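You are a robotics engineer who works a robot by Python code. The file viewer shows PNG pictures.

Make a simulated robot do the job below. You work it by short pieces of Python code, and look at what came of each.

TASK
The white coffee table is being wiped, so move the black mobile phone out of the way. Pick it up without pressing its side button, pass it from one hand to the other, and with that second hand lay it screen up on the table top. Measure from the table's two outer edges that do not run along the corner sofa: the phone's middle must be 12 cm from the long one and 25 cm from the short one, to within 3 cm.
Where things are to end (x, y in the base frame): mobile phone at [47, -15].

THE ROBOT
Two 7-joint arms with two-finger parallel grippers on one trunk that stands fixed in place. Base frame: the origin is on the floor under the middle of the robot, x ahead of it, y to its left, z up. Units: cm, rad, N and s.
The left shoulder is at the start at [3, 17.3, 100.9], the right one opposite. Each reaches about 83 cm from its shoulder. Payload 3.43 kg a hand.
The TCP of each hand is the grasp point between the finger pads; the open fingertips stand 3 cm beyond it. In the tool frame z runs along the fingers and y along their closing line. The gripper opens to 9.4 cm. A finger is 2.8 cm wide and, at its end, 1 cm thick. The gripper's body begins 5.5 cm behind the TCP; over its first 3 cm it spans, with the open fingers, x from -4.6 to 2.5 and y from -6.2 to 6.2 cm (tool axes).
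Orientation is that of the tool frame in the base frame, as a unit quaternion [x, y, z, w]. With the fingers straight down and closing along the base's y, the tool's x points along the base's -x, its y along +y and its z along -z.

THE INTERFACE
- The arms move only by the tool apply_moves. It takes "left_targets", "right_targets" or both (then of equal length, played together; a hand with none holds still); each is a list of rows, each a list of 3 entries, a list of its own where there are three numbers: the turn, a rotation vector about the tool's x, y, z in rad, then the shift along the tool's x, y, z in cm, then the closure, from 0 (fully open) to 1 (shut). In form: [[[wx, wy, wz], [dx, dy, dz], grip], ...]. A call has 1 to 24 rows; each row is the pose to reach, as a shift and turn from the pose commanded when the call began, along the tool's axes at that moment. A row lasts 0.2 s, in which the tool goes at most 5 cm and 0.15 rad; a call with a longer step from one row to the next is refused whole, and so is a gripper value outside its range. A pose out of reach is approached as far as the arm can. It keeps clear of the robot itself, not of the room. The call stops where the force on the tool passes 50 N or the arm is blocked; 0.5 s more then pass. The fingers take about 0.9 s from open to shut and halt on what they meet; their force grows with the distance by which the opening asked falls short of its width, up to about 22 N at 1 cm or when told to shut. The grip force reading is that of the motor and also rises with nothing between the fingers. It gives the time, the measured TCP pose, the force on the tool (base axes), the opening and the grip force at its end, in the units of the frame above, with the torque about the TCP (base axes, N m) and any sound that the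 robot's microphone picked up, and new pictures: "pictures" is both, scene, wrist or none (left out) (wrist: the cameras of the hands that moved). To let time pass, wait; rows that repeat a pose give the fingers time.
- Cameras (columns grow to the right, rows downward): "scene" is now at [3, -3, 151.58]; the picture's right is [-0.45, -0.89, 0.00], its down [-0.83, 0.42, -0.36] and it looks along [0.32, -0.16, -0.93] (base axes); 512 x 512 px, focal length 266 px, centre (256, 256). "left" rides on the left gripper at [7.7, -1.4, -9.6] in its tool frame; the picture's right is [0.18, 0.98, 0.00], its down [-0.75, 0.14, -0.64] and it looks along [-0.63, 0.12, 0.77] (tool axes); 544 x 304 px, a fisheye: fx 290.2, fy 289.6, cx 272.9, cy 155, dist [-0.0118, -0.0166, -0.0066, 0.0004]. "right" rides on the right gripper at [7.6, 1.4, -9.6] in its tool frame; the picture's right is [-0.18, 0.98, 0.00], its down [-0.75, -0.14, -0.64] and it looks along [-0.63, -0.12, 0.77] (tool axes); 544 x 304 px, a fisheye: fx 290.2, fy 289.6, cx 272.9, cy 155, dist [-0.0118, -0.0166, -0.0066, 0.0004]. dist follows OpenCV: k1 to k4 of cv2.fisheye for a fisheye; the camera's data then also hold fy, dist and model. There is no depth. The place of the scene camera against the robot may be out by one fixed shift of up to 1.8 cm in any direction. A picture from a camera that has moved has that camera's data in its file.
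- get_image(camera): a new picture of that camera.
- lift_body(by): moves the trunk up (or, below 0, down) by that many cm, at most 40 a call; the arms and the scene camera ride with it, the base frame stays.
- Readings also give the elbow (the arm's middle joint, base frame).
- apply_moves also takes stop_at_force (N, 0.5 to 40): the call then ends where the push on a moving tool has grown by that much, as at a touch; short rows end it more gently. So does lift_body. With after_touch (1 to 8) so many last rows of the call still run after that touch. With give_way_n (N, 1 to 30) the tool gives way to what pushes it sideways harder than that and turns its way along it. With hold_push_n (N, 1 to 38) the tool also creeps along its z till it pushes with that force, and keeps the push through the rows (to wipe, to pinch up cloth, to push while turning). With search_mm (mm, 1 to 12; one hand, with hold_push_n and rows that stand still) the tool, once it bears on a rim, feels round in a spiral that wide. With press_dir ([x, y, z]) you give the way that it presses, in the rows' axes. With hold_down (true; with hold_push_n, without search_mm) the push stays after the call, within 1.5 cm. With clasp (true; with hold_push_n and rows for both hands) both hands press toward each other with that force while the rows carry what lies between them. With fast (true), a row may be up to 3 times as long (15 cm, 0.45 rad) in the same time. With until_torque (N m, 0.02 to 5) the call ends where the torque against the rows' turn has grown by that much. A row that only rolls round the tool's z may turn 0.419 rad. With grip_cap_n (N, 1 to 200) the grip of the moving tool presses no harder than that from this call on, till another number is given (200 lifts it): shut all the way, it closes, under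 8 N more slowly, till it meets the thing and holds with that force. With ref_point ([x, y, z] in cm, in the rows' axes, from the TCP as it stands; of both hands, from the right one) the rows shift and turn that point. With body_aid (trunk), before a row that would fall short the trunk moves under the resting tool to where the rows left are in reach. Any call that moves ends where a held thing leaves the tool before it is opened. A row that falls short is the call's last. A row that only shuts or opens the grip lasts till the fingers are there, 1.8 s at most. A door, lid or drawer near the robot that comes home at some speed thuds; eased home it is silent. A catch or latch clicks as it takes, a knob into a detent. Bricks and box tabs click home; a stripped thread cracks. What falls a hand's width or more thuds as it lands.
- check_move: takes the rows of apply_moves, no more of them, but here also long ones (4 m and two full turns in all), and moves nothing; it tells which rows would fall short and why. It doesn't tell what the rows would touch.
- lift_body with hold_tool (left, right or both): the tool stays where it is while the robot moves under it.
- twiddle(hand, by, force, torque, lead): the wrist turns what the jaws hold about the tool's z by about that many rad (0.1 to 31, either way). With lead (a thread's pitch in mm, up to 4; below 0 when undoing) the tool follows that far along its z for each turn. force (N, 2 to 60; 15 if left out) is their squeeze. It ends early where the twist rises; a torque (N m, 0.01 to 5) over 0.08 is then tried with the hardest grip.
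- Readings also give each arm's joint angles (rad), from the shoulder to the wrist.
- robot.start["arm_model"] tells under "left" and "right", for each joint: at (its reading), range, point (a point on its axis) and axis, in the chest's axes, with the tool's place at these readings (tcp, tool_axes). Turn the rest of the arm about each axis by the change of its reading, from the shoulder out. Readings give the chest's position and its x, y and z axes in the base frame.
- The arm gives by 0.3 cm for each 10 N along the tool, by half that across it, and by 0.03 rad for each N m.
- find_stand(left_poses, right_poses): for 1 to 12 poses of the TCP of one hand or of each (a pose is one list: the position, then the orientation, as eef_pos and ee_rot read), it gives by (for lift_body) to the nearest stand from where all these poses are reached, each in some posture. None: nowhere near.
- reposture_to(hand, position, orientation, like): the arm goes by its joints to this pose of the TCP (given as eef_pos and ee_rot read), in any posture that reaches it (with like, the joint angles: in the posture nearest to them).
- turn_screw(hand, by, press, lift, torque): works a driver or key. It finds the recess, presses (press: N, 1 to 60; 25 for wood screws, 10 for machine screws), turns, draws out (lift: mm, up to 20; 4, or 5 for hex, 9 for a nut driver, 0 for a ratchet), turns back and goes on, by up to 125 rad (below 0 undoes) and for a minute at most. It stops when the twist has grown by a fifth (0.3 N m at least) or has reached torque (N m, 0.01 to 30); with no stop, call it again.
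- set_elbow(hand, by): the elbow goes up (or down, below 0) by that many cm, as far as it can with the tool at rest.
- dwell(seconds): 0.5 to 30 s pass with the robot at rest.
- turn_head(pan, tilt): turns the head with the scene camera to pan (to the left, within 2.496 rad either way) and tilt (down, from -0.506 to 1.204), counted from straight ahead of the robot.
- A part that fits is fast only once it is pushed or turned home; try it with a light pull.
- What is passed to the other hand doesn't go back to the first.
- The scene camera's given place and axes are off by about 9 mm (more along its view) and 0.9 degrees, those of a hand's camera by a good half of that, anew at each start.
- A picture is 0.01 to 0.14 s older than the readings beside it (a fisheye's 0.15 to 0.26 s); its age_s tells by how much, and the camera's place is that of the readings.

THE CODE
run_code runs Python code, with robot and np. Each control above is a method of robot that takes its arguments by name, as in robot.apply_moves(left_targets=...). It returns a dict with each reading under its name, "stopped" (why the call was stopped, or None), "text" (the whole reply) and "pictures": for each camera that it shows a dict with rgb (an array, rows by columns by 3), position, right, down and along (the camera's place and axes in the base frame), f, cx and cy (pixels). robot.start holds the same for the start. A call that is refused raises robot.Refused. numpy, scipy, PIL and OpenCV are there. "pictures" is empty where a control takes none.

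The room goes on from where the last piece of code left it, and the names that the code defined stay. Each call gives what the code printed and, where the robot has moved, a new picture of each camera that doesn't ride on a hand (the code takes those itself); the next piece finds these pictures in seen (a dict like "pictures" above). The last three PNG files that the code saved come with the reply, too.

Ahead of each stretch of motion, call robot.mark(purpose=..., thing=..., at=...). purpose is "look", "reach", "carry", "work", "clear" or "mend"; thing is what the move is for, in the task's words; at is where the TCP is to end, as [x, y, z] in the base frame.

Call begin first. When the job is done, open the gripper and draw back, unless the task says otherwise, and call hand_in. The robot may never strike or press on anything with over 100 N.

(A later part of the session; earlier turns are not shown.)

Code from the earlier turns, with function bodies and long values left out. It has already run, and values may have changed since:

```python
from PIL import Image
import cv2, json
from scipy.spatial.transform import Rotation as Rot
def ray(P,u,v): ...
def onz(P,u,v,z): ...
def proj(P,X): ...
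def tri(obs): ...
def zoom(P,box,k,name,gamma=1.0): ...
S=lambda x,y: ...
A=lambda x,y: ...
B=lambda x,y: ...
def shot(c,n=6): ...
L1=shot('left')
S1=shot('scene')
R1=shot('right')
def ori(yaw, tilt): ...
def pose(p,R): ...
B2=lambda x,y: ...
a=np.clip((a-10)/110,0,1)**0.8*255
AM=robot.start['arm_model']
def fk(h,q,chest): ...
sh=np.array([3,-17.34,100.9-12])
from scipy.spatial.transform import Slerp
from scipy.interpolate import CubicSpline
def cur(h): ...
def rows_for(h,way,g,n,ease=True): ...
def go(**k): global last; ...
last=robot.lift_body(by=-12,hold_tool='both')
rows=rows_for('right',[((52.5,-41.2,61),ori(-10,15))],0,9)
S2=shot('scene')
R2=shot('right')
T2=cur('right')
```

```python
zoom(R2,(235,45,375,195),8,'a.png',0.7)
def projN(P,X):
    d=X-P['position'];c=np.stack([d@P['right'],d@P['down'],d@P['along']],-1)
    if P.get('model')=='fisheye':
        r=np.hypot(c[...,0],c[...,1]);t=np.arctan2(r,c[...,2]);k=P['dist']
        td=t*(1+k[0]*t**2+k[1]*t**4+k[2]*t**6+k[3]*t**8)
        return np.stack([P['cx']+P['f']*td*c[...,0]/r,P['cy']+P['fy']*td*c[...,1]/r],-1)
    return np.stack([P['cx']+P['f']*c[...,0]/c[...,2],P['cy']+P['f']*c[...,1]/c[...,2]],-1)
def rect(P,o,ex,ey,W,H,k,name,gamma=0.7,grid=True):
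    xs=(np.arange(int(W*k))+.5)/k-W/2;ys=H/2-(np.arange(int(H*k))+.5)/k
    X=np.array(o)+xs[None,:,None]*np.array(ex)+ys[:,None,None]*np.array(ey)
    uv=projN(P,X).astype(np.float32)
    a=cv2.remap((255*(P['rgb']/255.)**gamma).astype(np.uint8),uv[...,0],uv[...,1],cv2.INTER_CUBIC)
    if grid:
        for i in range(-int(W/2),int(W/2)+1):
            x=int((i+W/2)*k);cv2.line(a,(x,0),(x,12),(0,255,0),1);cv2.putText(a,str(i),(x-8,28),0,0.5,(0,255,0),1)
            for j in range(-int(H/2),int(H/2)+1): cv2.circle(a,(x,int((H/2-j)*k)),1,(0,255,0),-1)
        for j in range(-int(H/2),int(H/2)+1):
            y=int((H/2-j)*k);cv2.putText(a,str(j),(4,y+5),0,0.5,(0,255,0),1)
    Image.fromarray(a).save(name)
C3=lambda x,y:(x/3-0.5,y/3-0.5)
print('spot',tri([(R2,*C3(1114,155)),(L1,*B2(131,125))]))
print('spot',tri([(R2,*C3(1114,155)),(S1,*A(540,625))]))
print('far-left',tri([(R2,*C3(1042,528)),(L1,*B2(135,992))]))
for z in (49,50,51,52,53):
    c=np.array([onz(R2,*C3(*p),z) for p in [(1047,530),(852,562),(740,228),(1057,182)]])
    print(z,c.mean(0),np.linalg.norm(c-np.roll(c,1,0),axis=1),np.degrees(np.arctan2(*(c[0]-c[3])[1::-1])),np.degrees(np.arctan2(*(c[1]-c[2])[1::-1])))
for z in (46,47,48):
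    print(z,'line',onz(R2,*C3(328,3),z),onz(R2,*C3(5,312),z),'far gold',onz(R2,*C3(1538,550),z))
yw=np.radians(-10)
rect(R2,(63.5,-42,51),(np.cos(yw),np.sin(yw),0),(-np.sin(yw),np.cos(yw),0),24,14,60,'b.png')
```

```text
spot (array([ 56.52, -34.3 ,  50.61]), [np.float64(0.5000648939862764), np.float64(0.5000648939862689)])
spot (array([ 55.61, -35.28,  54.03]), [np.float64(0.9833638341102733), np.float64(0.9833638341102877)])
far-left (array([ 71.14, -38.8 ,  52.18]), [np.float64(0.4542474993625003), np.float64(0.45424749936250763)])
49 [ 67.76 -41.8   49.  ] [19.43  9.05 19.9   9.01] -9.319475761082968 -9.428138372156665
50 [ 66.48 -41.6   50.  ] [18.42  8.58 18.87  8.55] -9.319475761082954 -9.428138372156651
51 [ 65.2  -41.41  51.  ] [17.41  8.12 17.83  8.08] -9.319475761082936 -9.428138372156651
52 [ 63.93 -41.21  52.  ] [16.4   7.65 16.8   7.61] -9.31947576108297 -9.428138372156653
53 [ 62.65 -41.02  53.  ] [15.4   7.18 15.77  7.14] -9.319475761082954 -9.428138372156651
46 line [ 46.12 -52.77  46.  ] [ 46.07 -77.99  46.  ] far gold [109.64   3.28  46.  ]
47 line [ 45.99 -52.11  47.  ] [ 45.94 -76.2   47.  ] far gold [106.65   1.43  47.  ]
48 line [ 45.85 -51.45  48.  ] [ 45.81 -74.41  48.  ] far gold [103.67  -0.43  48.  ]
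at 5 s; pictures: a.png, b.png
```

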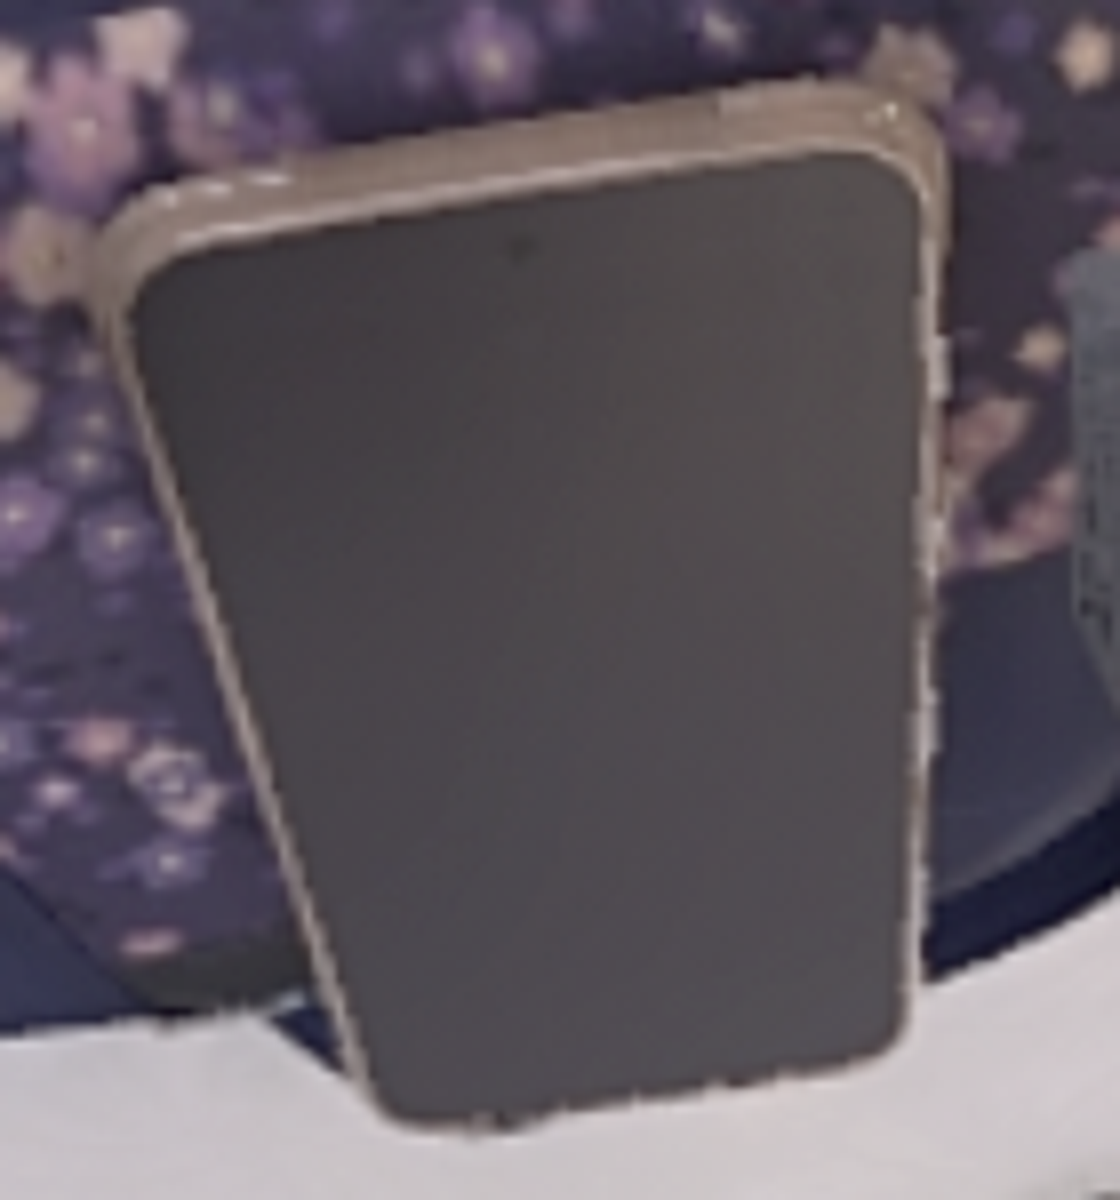

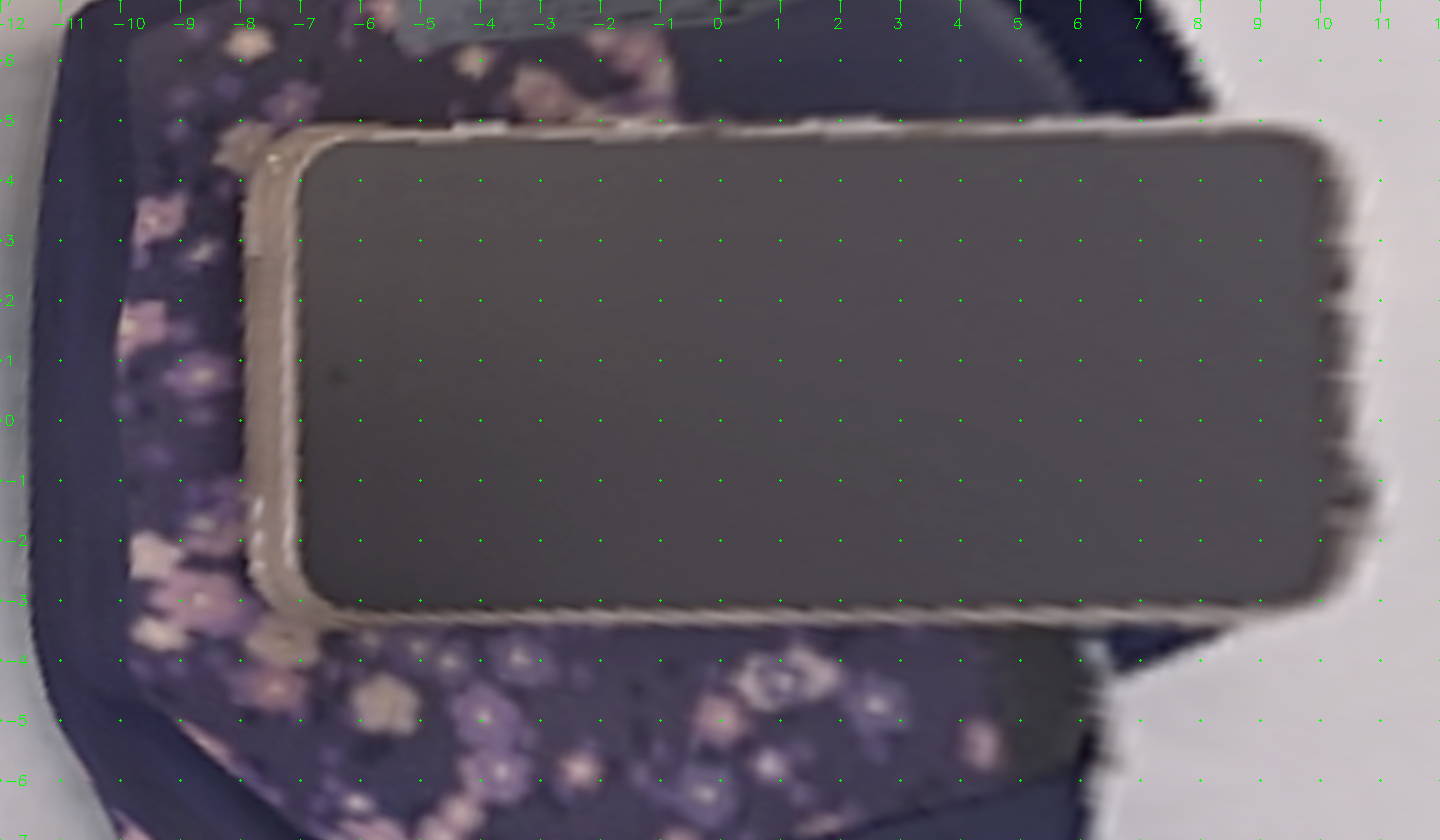

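```python
p,R=T2;M=R.as_matrix()
rect(R2,p+R.apply([0,4.7,0]),M[:,0],-M[:,2],8,12,70,'a.png',0.6)
rect(R2,p+R.apply([0,-4.7,0]),M[:,0],-M[:,2],8,12,70,'b.png',0.6)
Image.fromarray(np.hstack([np.array(Image.open('a.png')),np.array(Image.open('b.png'))])).save('a.png')
yw=np.radians(-9.4);ea=np.array([np.cos(yw),np.sin(yw),0]);eb=np.array([-np.sin(yw),np.cos(yw),0]);ez=np.array([0,0,1.])
c0=np.array([63.9,-41.2,52])
rect(L1,c0+3.85*eb,ea,ez,22,6,70,'b.png',0.6)
print(R.inv().apply(R2['position']-p),R.inv().apply([R2['right'],R2['down'],R2['along']]))
```

```text
[ 7.34  1.49 -9.67] [[-0.18  0.98  0.  ]
 [-0.75 -0.14 -0.64]
 [-0.63 -0.12  0.77]]
at 5 s; pictures: a.png, b.png
```

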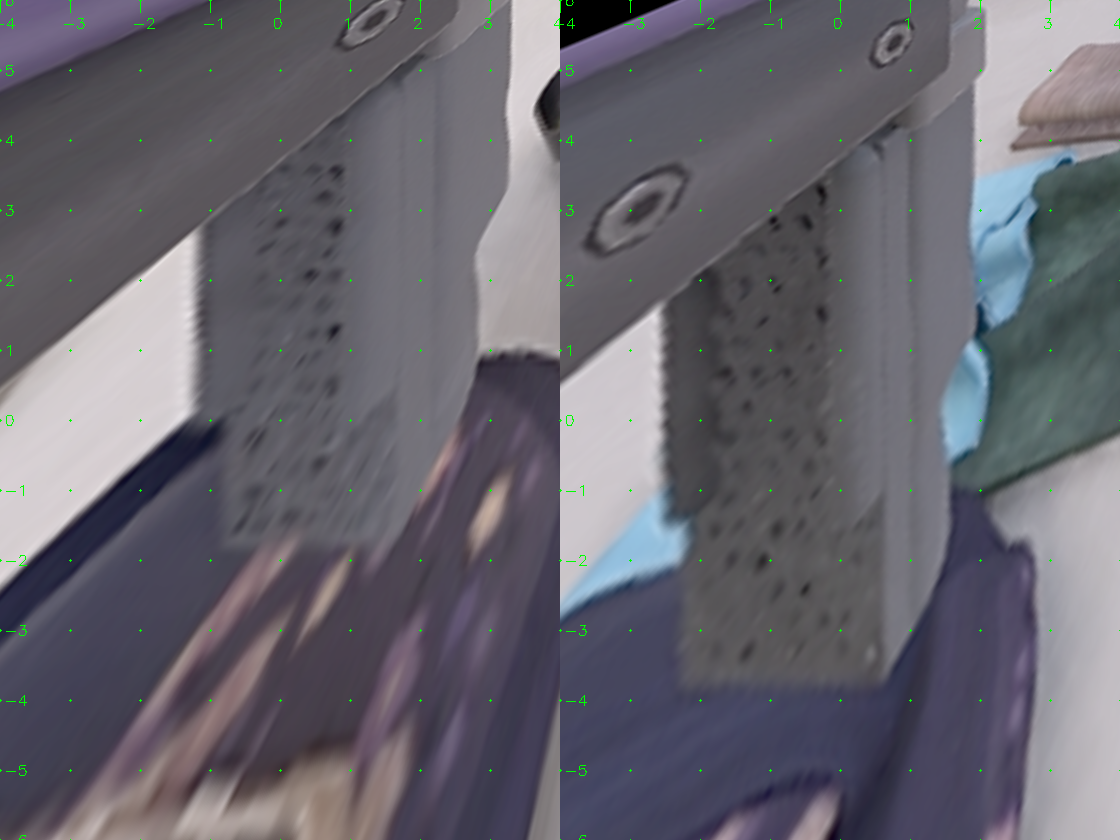

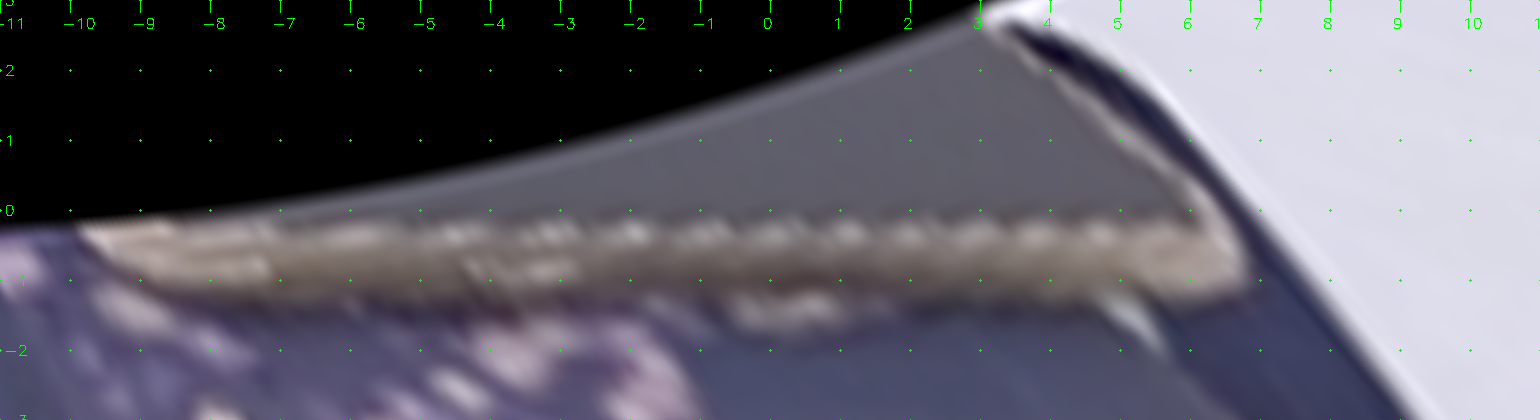

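```python
def crops(P,boxes,k,name,g=0.6):
    a=(255*(P['rgb']/255.)**g).astype(np.uint8)
    Image.fromarray(np.hstack([np.array(Image.fromarray(a).crop(b).resize(((b[2]-b[0])*k,(b[3]-b[1])*k),Image.BICUBIC)) for b in boxes])).save(name)
crops(R1,[(155,95,215,185),(355,65,415,155)],12,'a.png')
crops(L1,[(145,55,205,145),(335,90,395,180)],12,'b.png')
print(L1['position'],R1['position'],leftP0['position'])
```

```text
[44.12 -0.54 77.8 ] [ 21.85 -34.62  77.14] [44.12 -0.54 77.8 ]
at 5 s; pictures: a.png, b.png
```

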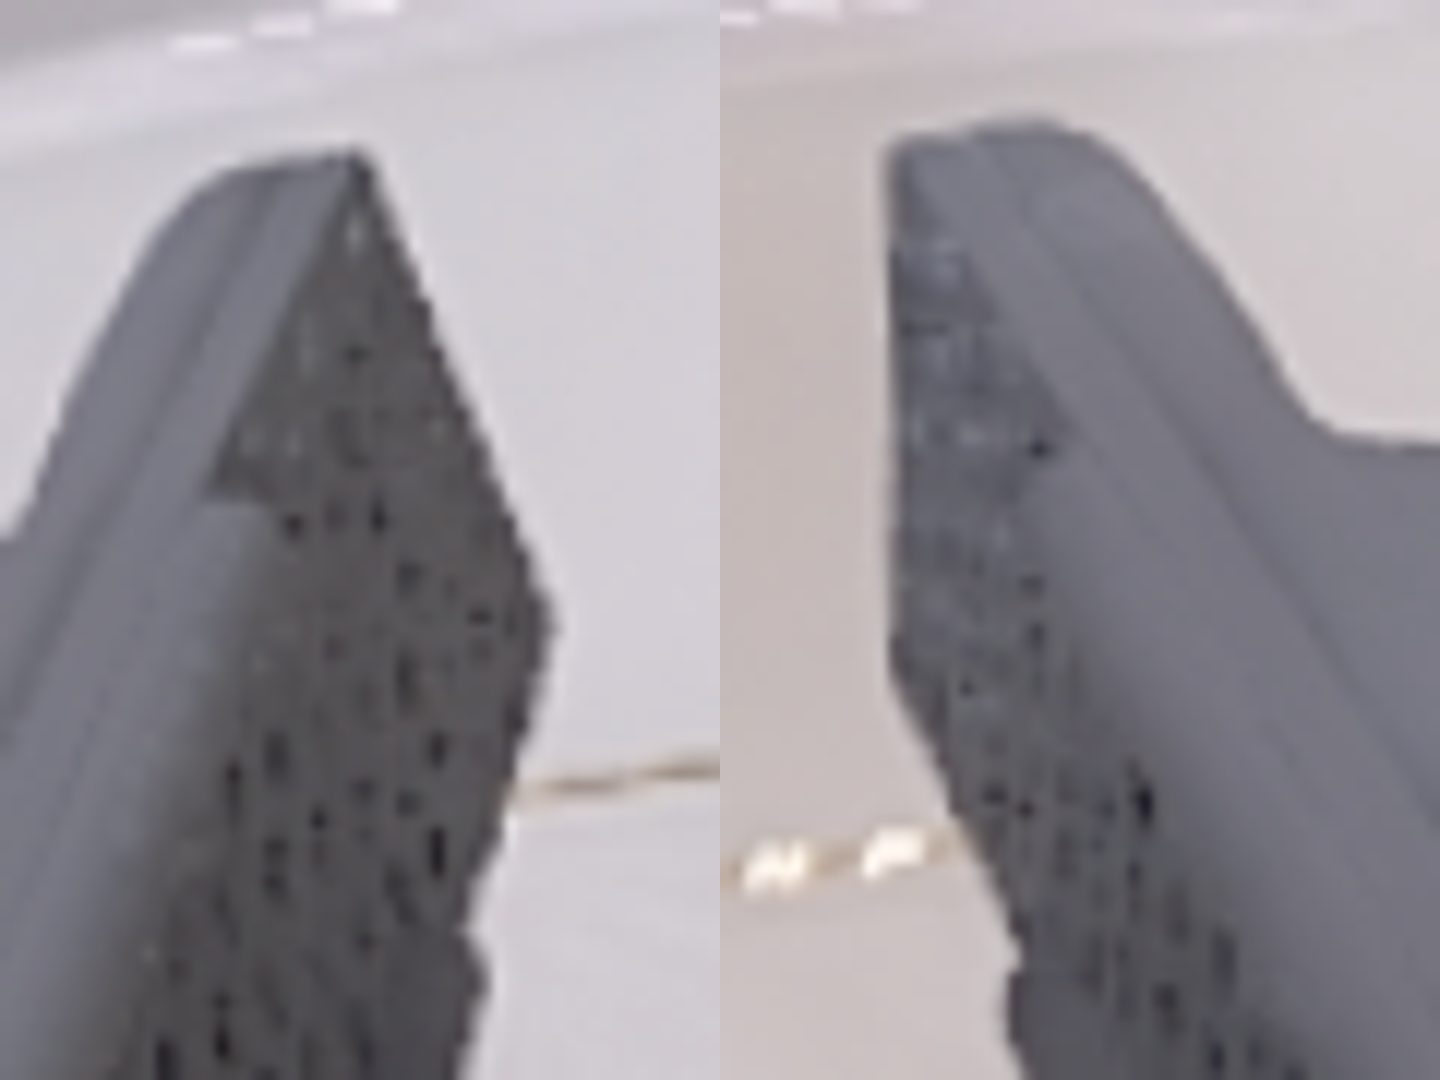

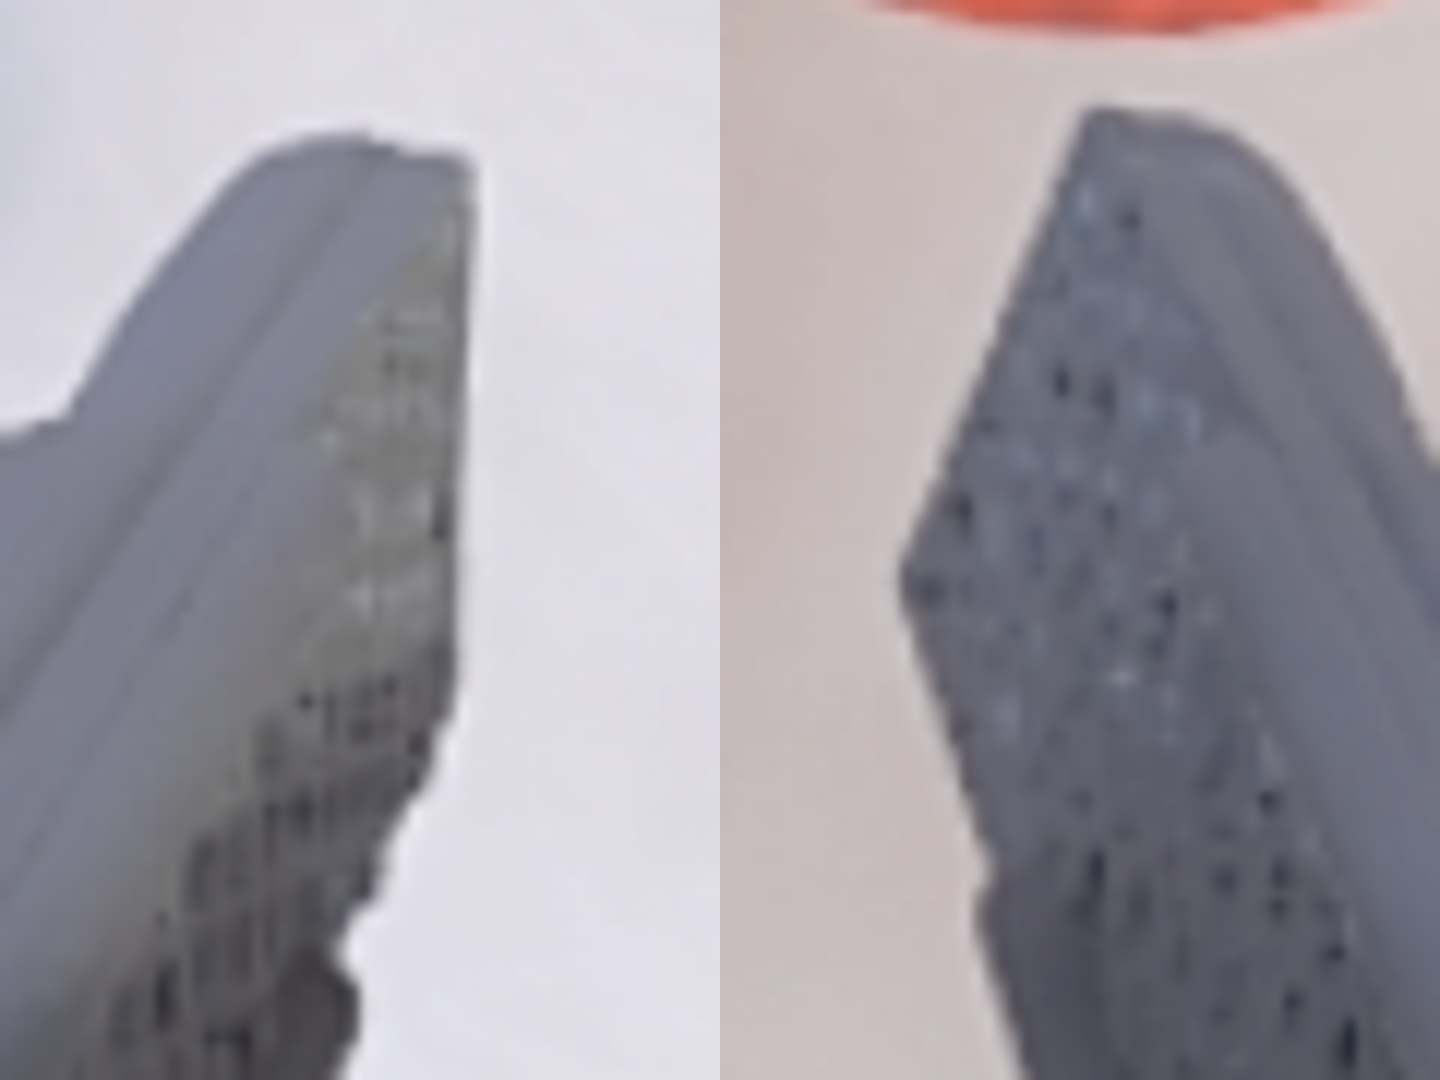

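```python
from scipy.optimize import least_squares
f12=lambda b,x,y:(b[0]+(x%720)/12-.5,b[1]+y/12-.5)
h2=lambda x,y:(x/2-.5,y/2-.5)
obsF={'right':[f12((155,95),366,146),f12((155,95),560,622),f12((355,65),884,143),f12((355,65),890,678),f12((155,95),203,493),f12((355,65),1082,438),C3(372,750),C3(543.5,748.5),C3(1102.5,690.5),C3(1319,647)],
      'left':[f12((145,55),477,157),f12((145,55),457,700),f12((335,90),1088,103),f12((335,90),895,580),f12((145,55),280,440),f12((335,90),1255,448),h2(240.5,393),h2(390.5,419.5),h2(757.5,458),h2(866,463)]}
def toolcam(P,p,R):
    Q=dict(P);Ri=R.inv()
    Q['position']=Ri.apply(P['position']-p)
    for k in('right','down','along'):Q[k]=Ri.apply(P[k])
    return Q
D=Rot.from_quat([0,1,0,0])
ch=np.array([0,0,100.9])
nom={'right':toolcam(R1,np.array([29.4,-36.1,67.5]),D),'left':toolcam(L1,np.array([51.83,0.94,68.28]),D)}
def adj(Q,d):
    Q=dict(Q);r=Rot.from_rotvec(d[3:]);Q['position']=Q['position']+d[:3]
    for k in('right','down','along'):Q[k]=r.apply(Q[k])
    return Q
def geo(g):
    w,zt,zn,sx,sz,y1,y2=g
    return np.array([[w,-4.7,zt],[-w,-4.7,zt],[w,4.7,zt],[-w,4.7,zt],[w,-4.7,zn],[w,4.7,zn],[sx,-y1,sz],[sx,-y2,sz],[sx,y2,sz],[sx,y1,sz]])
g0=np.array([1.38,3,0.8,2.5,-6.3,4.5,2.7])
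def res(x):
    r=[]
    for i,h in enumerate(('right','left')):
        e=(projN(adj(nom[h],x[6*i:6*i+6]),geo(x[12:]))-np.array(obsF[h]))/0.4
        e[4:6]*=0.5
        r+=list(e.ravel())+list(x[6*i:6*i+3]/0.3)+list(x[6*i+3:6*i+6]/0.006)
    return np.r_[r,(x[12:]-g0)/[0.05,0.1,1,0.5,1,1,1]]
sol=least_squares(res,np.r_[np.zeros(12),g0]);x=sol.x
print(x[:3],np.degrees(x[3:6]),x[6:9],np.degrees(x[9:12]),x[12:]);print(sol.fun)
corr={'right':x[:6],'left':x[6:12]}
cal={h:adj(nom[h],corr[h]) for h in nom}
def fix(P,h,R):
    # correct a reported picture pose by the fitted mount error
    Q=dict(P);d=corr[h];r=Rot.from_rotvec(R.apply(d[3:]));Q['position']=P['position']+R.apply(d[:3])
    for k in('right','down','along'):Q[k]=r.apply(P[k])
    return Q
R2c=fix(R2,'right',T2[1]);L1c=fix(L1,'left',D);R1c=fix(R1,'right',D)
print('spot',tri([(R2c,*C3(1114,155)),(L1c,*B2(131,125))]))
print('far-left',tri([(R2c,*C3(1042,528)),(L1c,*B2(135,992))]))
for z in (51,51.5,52,52.5):
    c=np.array([onz(R2c,*C3(*p),z) for p in [(1047,530),(852,562),(740,228),(1057,182)]])
    print(z,c.mean(0),np.linalg.norm(c-np.roll(c,1,0),axis=1),np.degrees(np.arctan2(*(c[0]-c[3])[1::-1])),np.degrees(np.arctan2(*(c[1]-c[2])[1::-1])))
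for z in (46,47,48):
    print(z,'L edge',onz(L1c,722/2,0,z),onz(L1c,596/2,388/2,z),'L line',onz(L1c,*h2(551,5),z),onz(L1c,*h2(486,372),z))
    print('   R corner',onz(R1c,*h2(1031,231),z),'line',onz(R1c,*h2(740,271),z),onz(R1c,*h2(400,322),z),onz(R1c,*h2(10,383),z),'R2',onz(R2c,*C3(328,3),z),onz(R2c,*C3(5,312),z))
```

```text
[ 0.15 -0.41  0.02] [-0.31  0.01 -0.02] [-0.35  0.08 -0.47] [-0.05 -0.08 -0.15] [ 1.34  3.05  0.49  2.34 -6.12  3.94  2.16]
[-0.31 -0.27  0.07  0.07  0.59 -0.24  0.05 -0.1   0.07  0.1   0.63  1.23
 -0.16  0.33  0.1  -0.08 -0.27  0.01 -0.21 -0.38  0.5  -1.38  0.07 -0.9
  0.02 -0.06 -0.32 -0.14  0.63 -0.65 -0.04  0.55 -0.6   0.77  1.01  0.24
  0.4  -1.5   0.03  0.18 -0.39  0.31  0.01  0.4   0.11 -0.82 -1.17  0.27
 -1.56 -0.15 -0.22 -0.45 -0.75  0.51 -0.31 -0.31  0.18 -0.56 -0.54]
spot (array([ 56.88, -34.57,  50.45]), [np.float64(0.13007511767543678), np.float64(0.13007511767543653)])
far-left (array([ 71.92, -39.15,  51.95]), [np.float64(0.1319644659701909), np.float64(0.13196446597019354)])
51 [ 64.94 -41.65  51.  ] [17.37  8.09 17.75  8.05] -9.2180860928907 -9.325466140068709
51.5 [ 64.3  -41.55  51.5 ] [16.87  7.85 17.23  7.82] -9.218086092890708 -9.325466140068713
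52 [ 63.66 -41.46  52.  ] [16.36  7.62 16.72  7.58] -9.218086092890683 -9.325466140068714
52.5 [ 63.02 -41.37  52.5 ] [15.86  7.38 16.2   7.35] -9.218086092890697 -9.32546614006871
46 L edge [47.2  10.03 46.  ] [78.6  10.29 46.  ] L line [49.78  0.82 46.  ] [78.28  1.03 46.  ]
   R corner [46.34  1.82 46.  ] line [ 46.29 -25.95  46.  ] [ 46.35 -50.34  46.  ] [  46.27 -108.69   46.  ] R2 [ 45.94 -52.95  46.  ] [ 45.92 -77.8   46.  ]
47 L edge [47.12  9.71 47.  ] [77.54  9.95 47.  ] L line [49.62  0.78 47.  ] [77.23  0.99 47.  ]
   R corner [45.55  0.64 47.  ] line [ 45.5  -26.25  47.  ] [ 45.56 -49.85  47.  ] [  45.49 -106.33   47.  ] R2 [ 45.8 -52.3  47. ] [ 45.78 -76.03  47.  ]
48 L edge [47.03  9.38 48.  ] [76.48  9.62 48.  ] L line [49.45  0.74 48.  ] [76.18  0.94 48.  ]
   R corner [44.75 -0.55 48.  ] line [ 44.71 -26.54  48.  ] [ 44.77 -49.36  48.  ] [  44.7  -103.96   48.  ] R2 [ 45.66 -51.64  48.  ] [ 45.65 -74.25  48.  ]
at 5 s; pictures: none, as the robot has not moved
```

```python
yaw=-9.3;yw=np.radians(yaw);ea=np.array([np.cos(yw),np.sin(yw),0]);eb=np.array([-np.sin(yw),np.cos(yw),0])
c0=np.array([64.05,-41.5,51.7])
RG=ori(yaw,27)
pre=c0-1.5*ea+5.6*ez
grasp=c0+0.3*ea-0.9*ez-RG.apply([1.35,0,3.05])
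print(pre,grasp)
print(robot.check_move(right_targets=rows_for('right',[(pre,RG),(grasp-0.7*ez+0.5*ea,RG)],0,10))['text'])
go(right_targets=rows_for('right',[(pre,RG)],0,6))
R3=shot('right');T3=cur('right');R3c=fix(R3,'right',T3[1])
zoom(R3,(0,0,544,304),3,'a.png',0.7)
rect(R3c,c0,ea,eb,24,14,60,'b.png')
rect(R2c,c0,ea,eb,24,14,60,'c.png')
print(toolcam(R3c,*T3)['position'],cal['right']['position'])
```

```text
[ 62.57 -41.26  57.3 ] [ 64.17 -41.52  54.13]
every row is in reach
t: 6.2
left_eef_pos: [51.89, 0.96, 68.36]
left_ee_rot: [0.001, 1.0, 0.0, 0.0]
left_contact_force: [-0.8, 0.1, 0.1]
left_torque: [-0.01, -0.03, -0.04]
left_width: 9.41
left_grip_force: 0.1
left_joint angles: [-0.456, 1.019, -0.243, 1.433, -0.173, 0.822, 0.442]
left_elbow: [29.68, 10.93, 106.26]
right_eef_pos: [62.62, -41.41, 57.32]
right_ee_rot: [0.081, 0.97, -0.021, 0.229]
right_contact_force: [0.3, -0.3, -0.3]
right_torque: [0.0, 0.01, -0.01]
right_width: 9.41
right_grip_force: 0.1
right_joint angles: [0.353, 1.164, -0.239, 1.061, 0.094, 0.332, -0.377]
right_elbow: [31.86, -31.3, 94.22]
right joints allow a turn about the tool's z of: [4.014, -3.316]
trunk travel left (down, up): [-0.6, 40.4]
chest position: [0.08, 0.11, 89.23]
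chest axes: [[1.0, 0.0, -0.0001], [0.0, 1.0, -0.0001], [0.0001, 0.0001, 1.0]]
head pan, tilt: [-0.464, 1.201]
[ 7.59  1.12 -9.52] [ 7.7   1.07 -9.62]
at 6 s; pictures: scene, a.png, b.png, c.png
```

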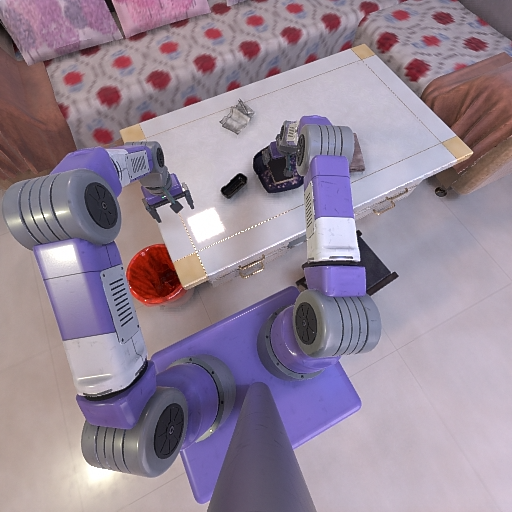

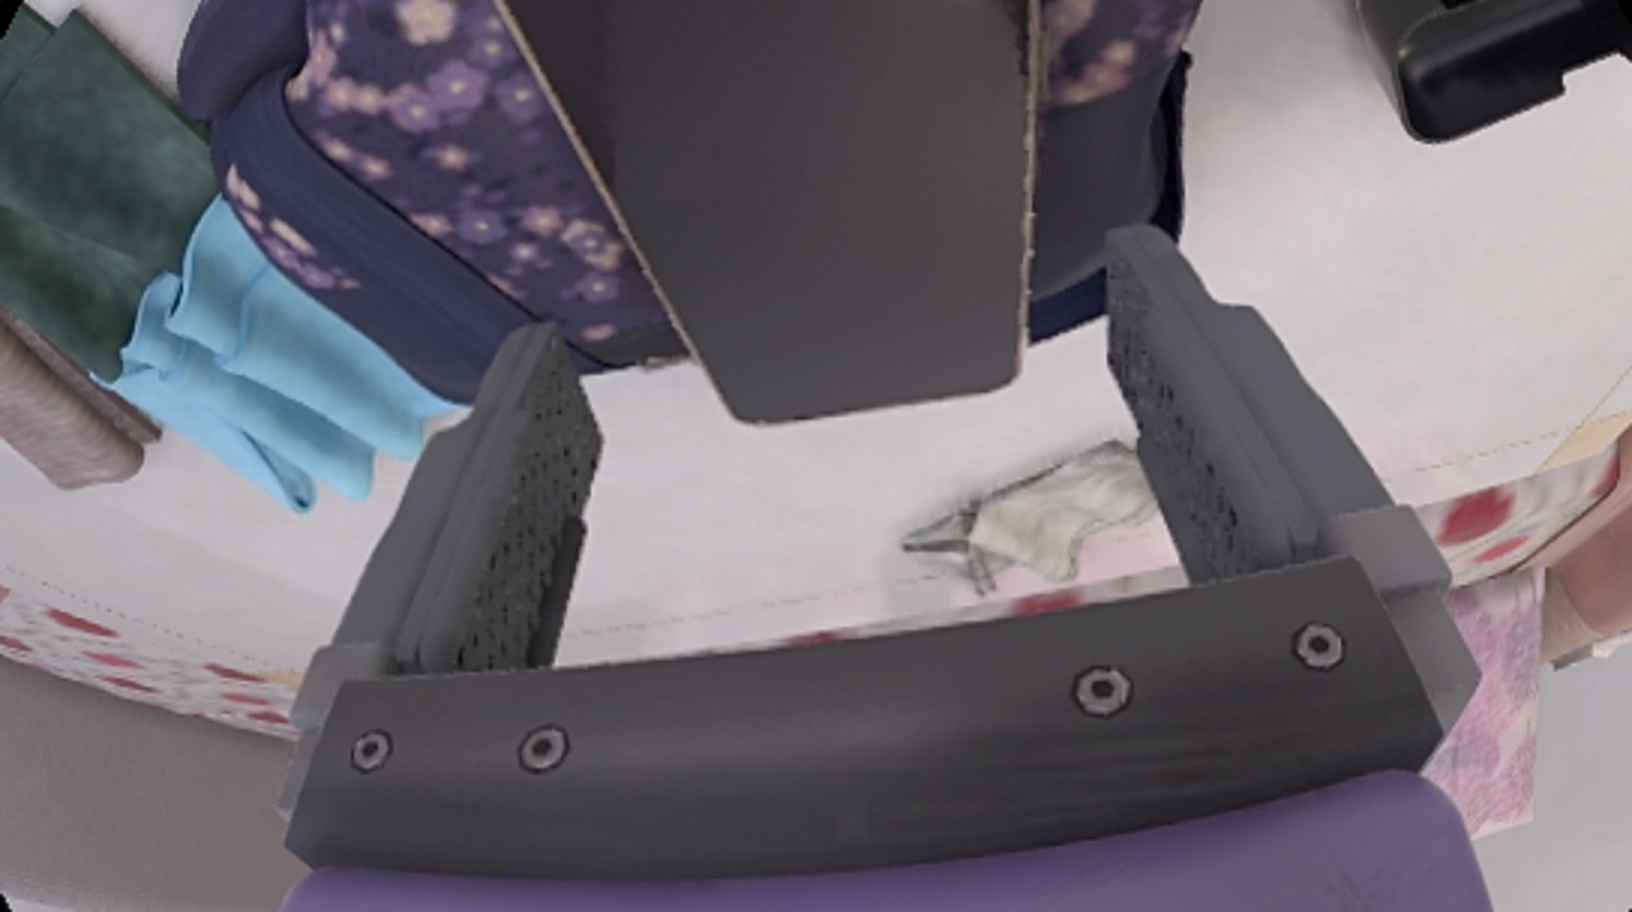

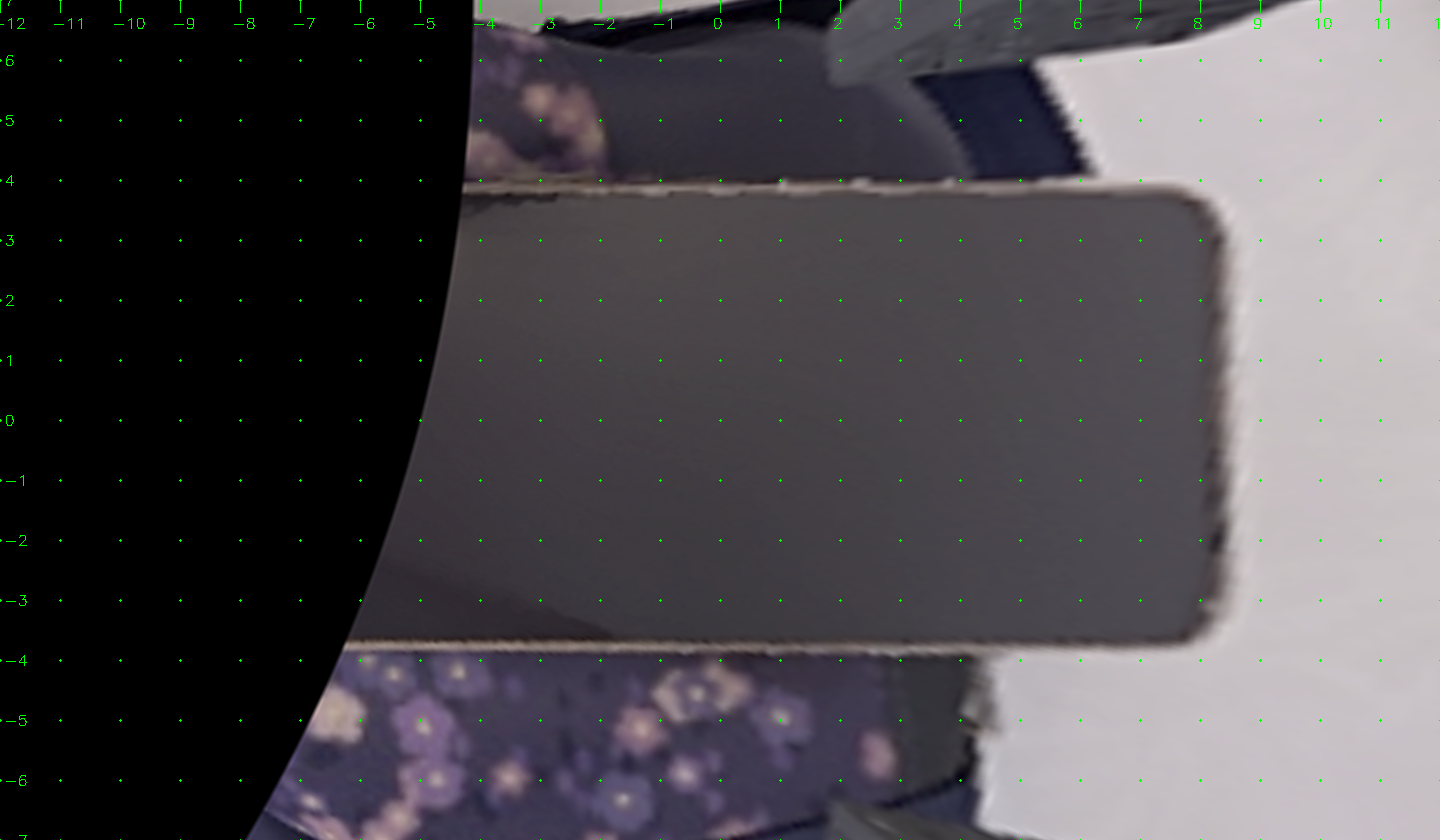

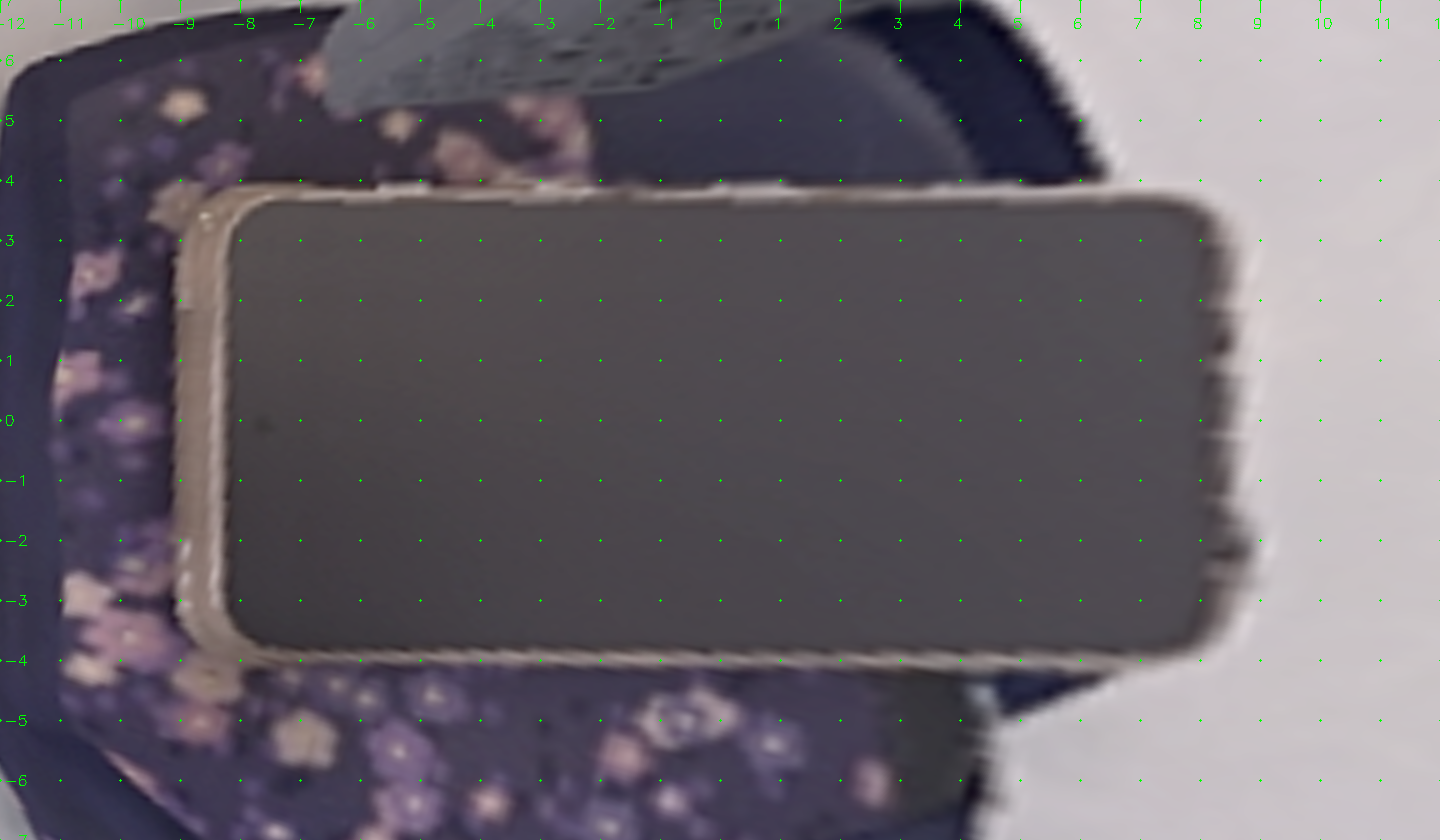

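```python
grasp=c0+0.3*ea+0.03*eb-1.05*ez-RG.apply([1.35,0,3.05])
robot.mark(purpose='reach',thing='black mobile phone',at=grasp.round(1).tolist())
go(right_targets=rows_for('right',[(grasp,RG)],0,10),stop_at_force=2.5)
R4=shot('right');T4=cur('right');R4c=fix(R4,'right',T4[1])
zoom(R4,(0,0,544,304),3,'a.png',0.7)
rect(R4c,c0,ea,eb,24,14,60,'b.png')
print(grasp,toolcam(R4c,*T4)['position'],cal['right']['position'])
print('corner',T4[0]+T4[1].apply([1.35,0,3.05]))
```

```text
t: 8.8
left_eef_pos: [51.88, 0.96, 68.36]
left_ee_rot: [0.001, 1.0, 0.0, 0.0]
left_contact_force: [-0.1, 0.0, 0.7]
left_torque: [0.0, -0.02, 0.02]
left_width: 9.41
left_grip_force: 0.1
left_joint angles: [-0.456, 1.019, -0.243, 1.431, -0.173, 0.824, 0.442]
left_elbow: [29.68, 10.93, 106.26]
right_eef_pos: [64.03, -41.44, 54.43]
right_ee_rot: [0.077, 0.969, -0.018, 0.234]
right_contact_force: [-0.1, 0.6, 0.6]
right_torque: [-0.07, 0.04, 0.0]
right_width: 9.41
right_grip_force: 0.1
right_joint angles: [0.387, 1.281, -0.216, 0.901, 0.094, 0.361, -0.391]
right_elbow: [32.14, -31.38, 90.59]
right joints allow a turn about the tool's z of: [3.84, -3.142]
trunk travel left (down, up): [-0.9, 40.1]
chest position: [0.07, 0.1, 89.23]
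chest axes: [[1.0, 0.0, 0.0], [0.0, 1.0, 0.0], [0.0, 0.0, 1.0]]
head pan, tilt: [-0.464, 1.201]
stopped in row 10 (right hand): the force on the tool changed by as much as was asked; the commanded pose now lies on the row's line, as far along as the tool got
[ 64.17 -41.49  53.98] [ 7.56  1.07 -9.63] [ 7.7   1.07 -9.62]
corner [ 64.22 -41.47  51.1 ]
at 9 s; pictures: scene, a.png, b.png
```

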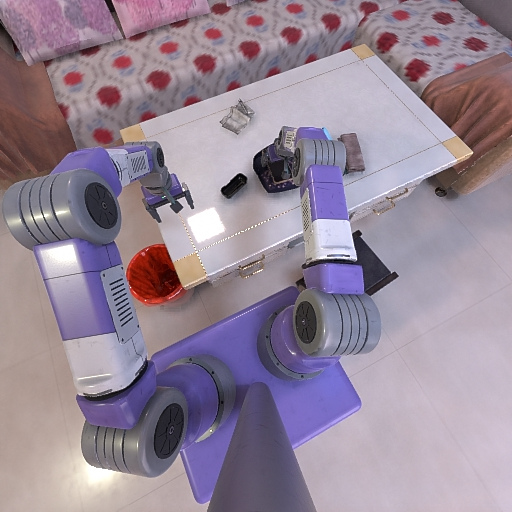

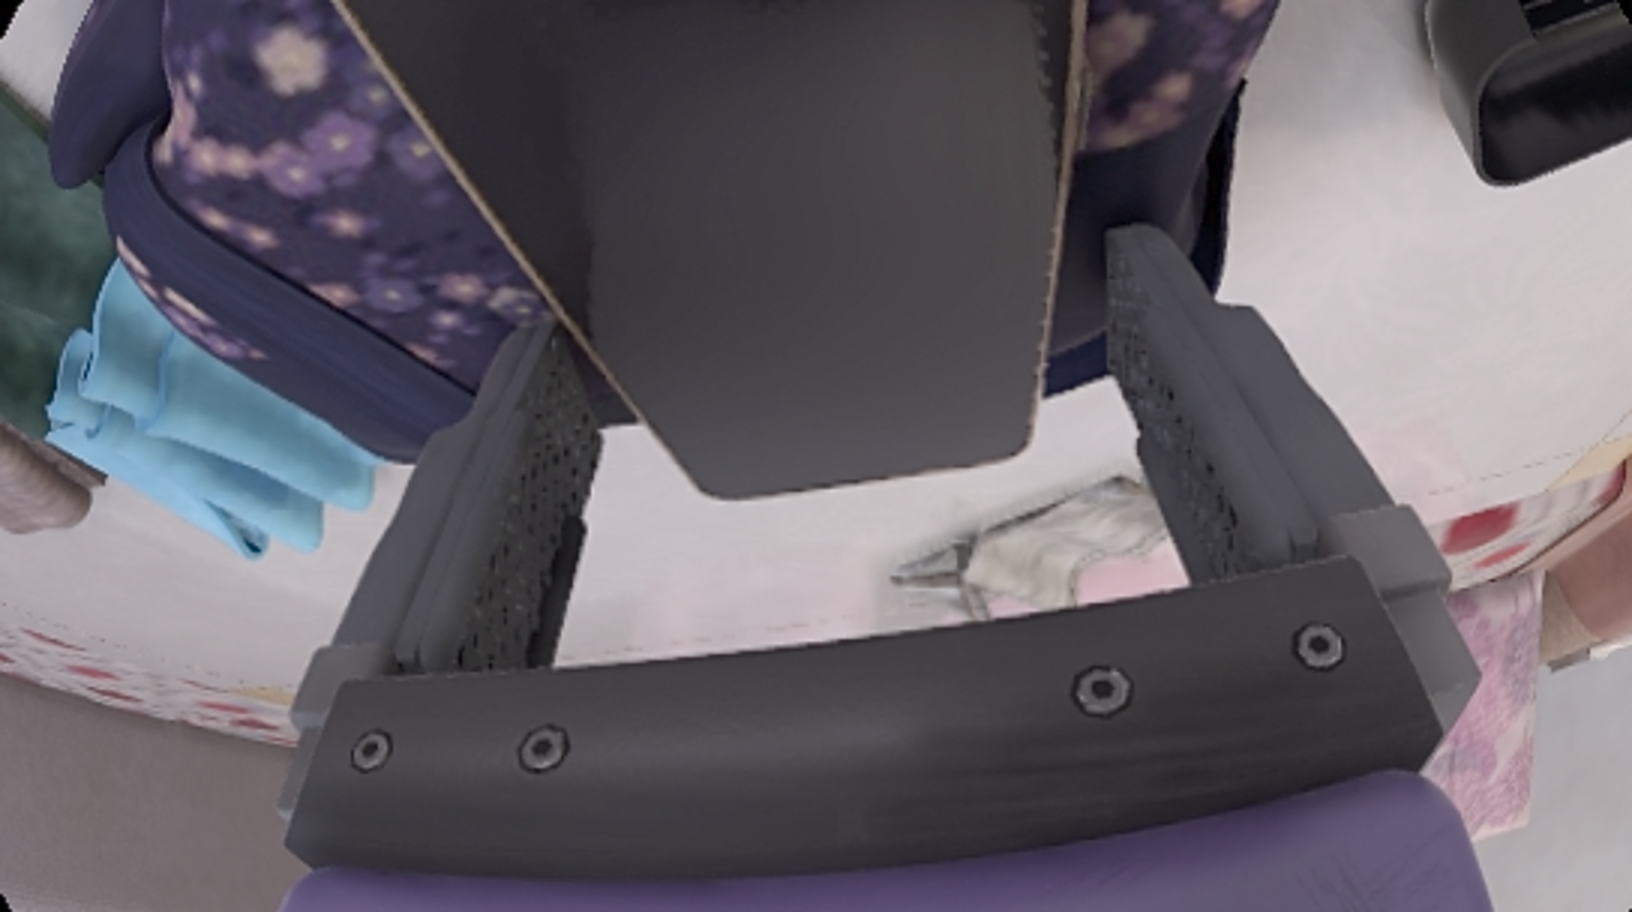

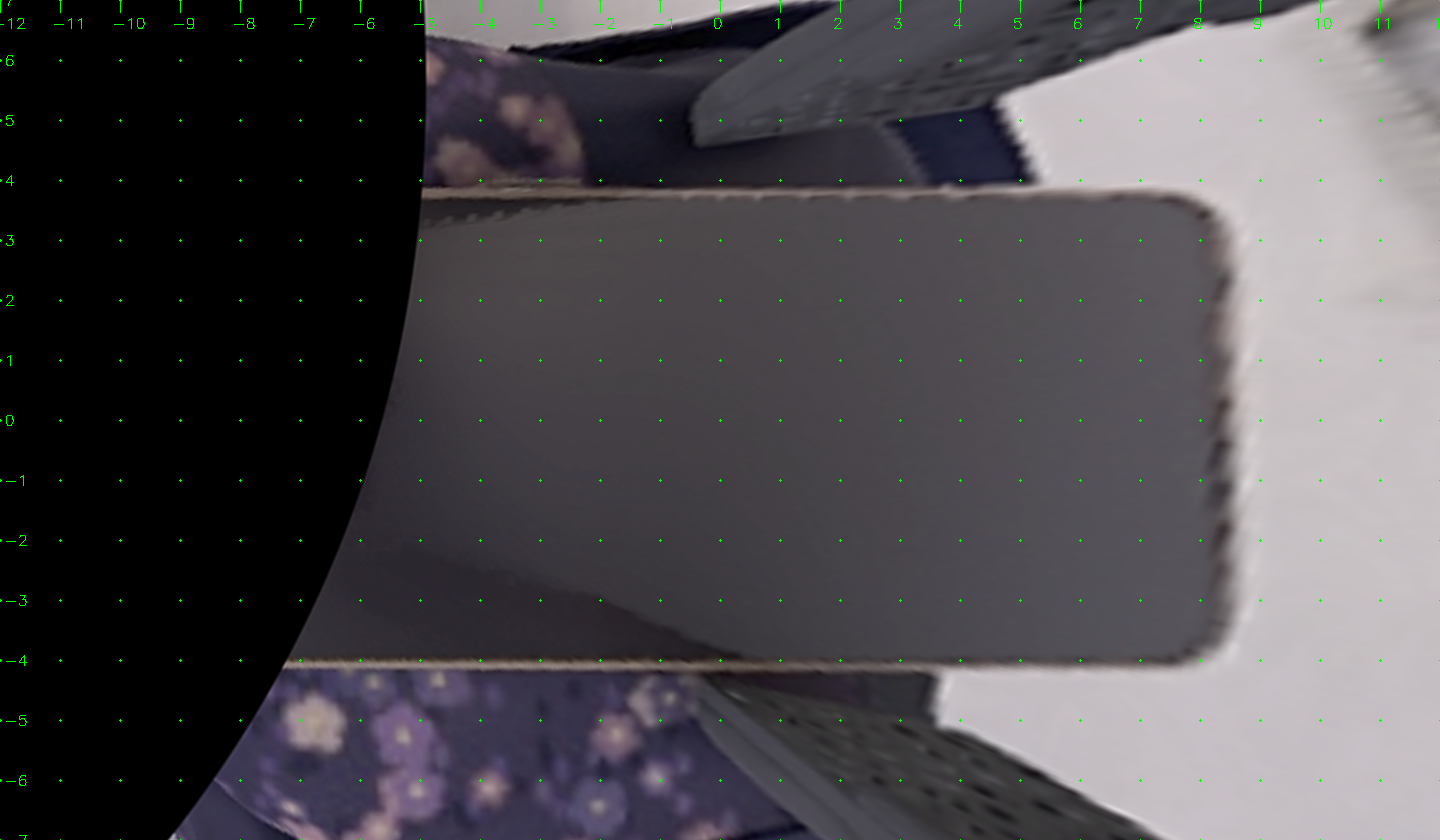

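```python
go(right_targets=[[[0,0,0],[0,0,0],1.0]]*2)
R5=shot('right');T5=cur('right');R5c=fix(R5,'right',T5[1])
zoom(R5,(0,0,544,304),3,'a.png',0.7)
rect(R5c,c0+0.3*ez,ea,eb,24,14,60,'b.png')
print('corner',T5[0]+T5[1].apply([1.35,0,3.05]))
```

```text
t: 10.4
left_eef_pos: [51.88, 0.95, 68.36]
left_ee_rot: [0.001, 1.0, 0.0, 0.0]
left_contact_force: [0.3, -0.4, 0.3]
left_mean force: [-0.06, -0.07, -0.01]
left_torque: [-0.02, -0.01, 0.03]
left_width: 9.41
left_grip_force: 0.0
left_joint angles: [-0.456, 1.019, -0.243, 1.433, -0.173, 0.822, 0.442]
left_elbow: [29.68, 10.93, 106.26]
right_eef_pos: [64.01, -41.46, 54.44]
right_ee_rot: [0.076, 0.969, -0.018, 0.234]
right_contact_force: [0.6, 0.0, -0.6]
right_mean force: [0.11, -0.45, 0.38]
right_torque: [-0.02, 0.01, 0.01]
right_width: 7.85
right_grip_force: 21.8
right_joint angles: [0.387, 1.279, -0.216, 0.902, 0.093, 0.36, -0.391]
right_elbow: [32.14, -31.38, 90.59]
right joints allow a turn about the tool's z of: [3.84, -3.142]
trunk travel left (down, up): [-0.9, 40.1]
chest position: [0.07, 0.1, 89.23]
chest axes: [[1.0, 0.0, 0.0], [0.0, 1.0, 0.0], [0.0, 0.0, 1.0]]
head pan, tilt: [-0.464, 1.201]
corner [ 64.2  -41.49  51.11]
at 10 s; pictures: scene, a.png, b.png
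```

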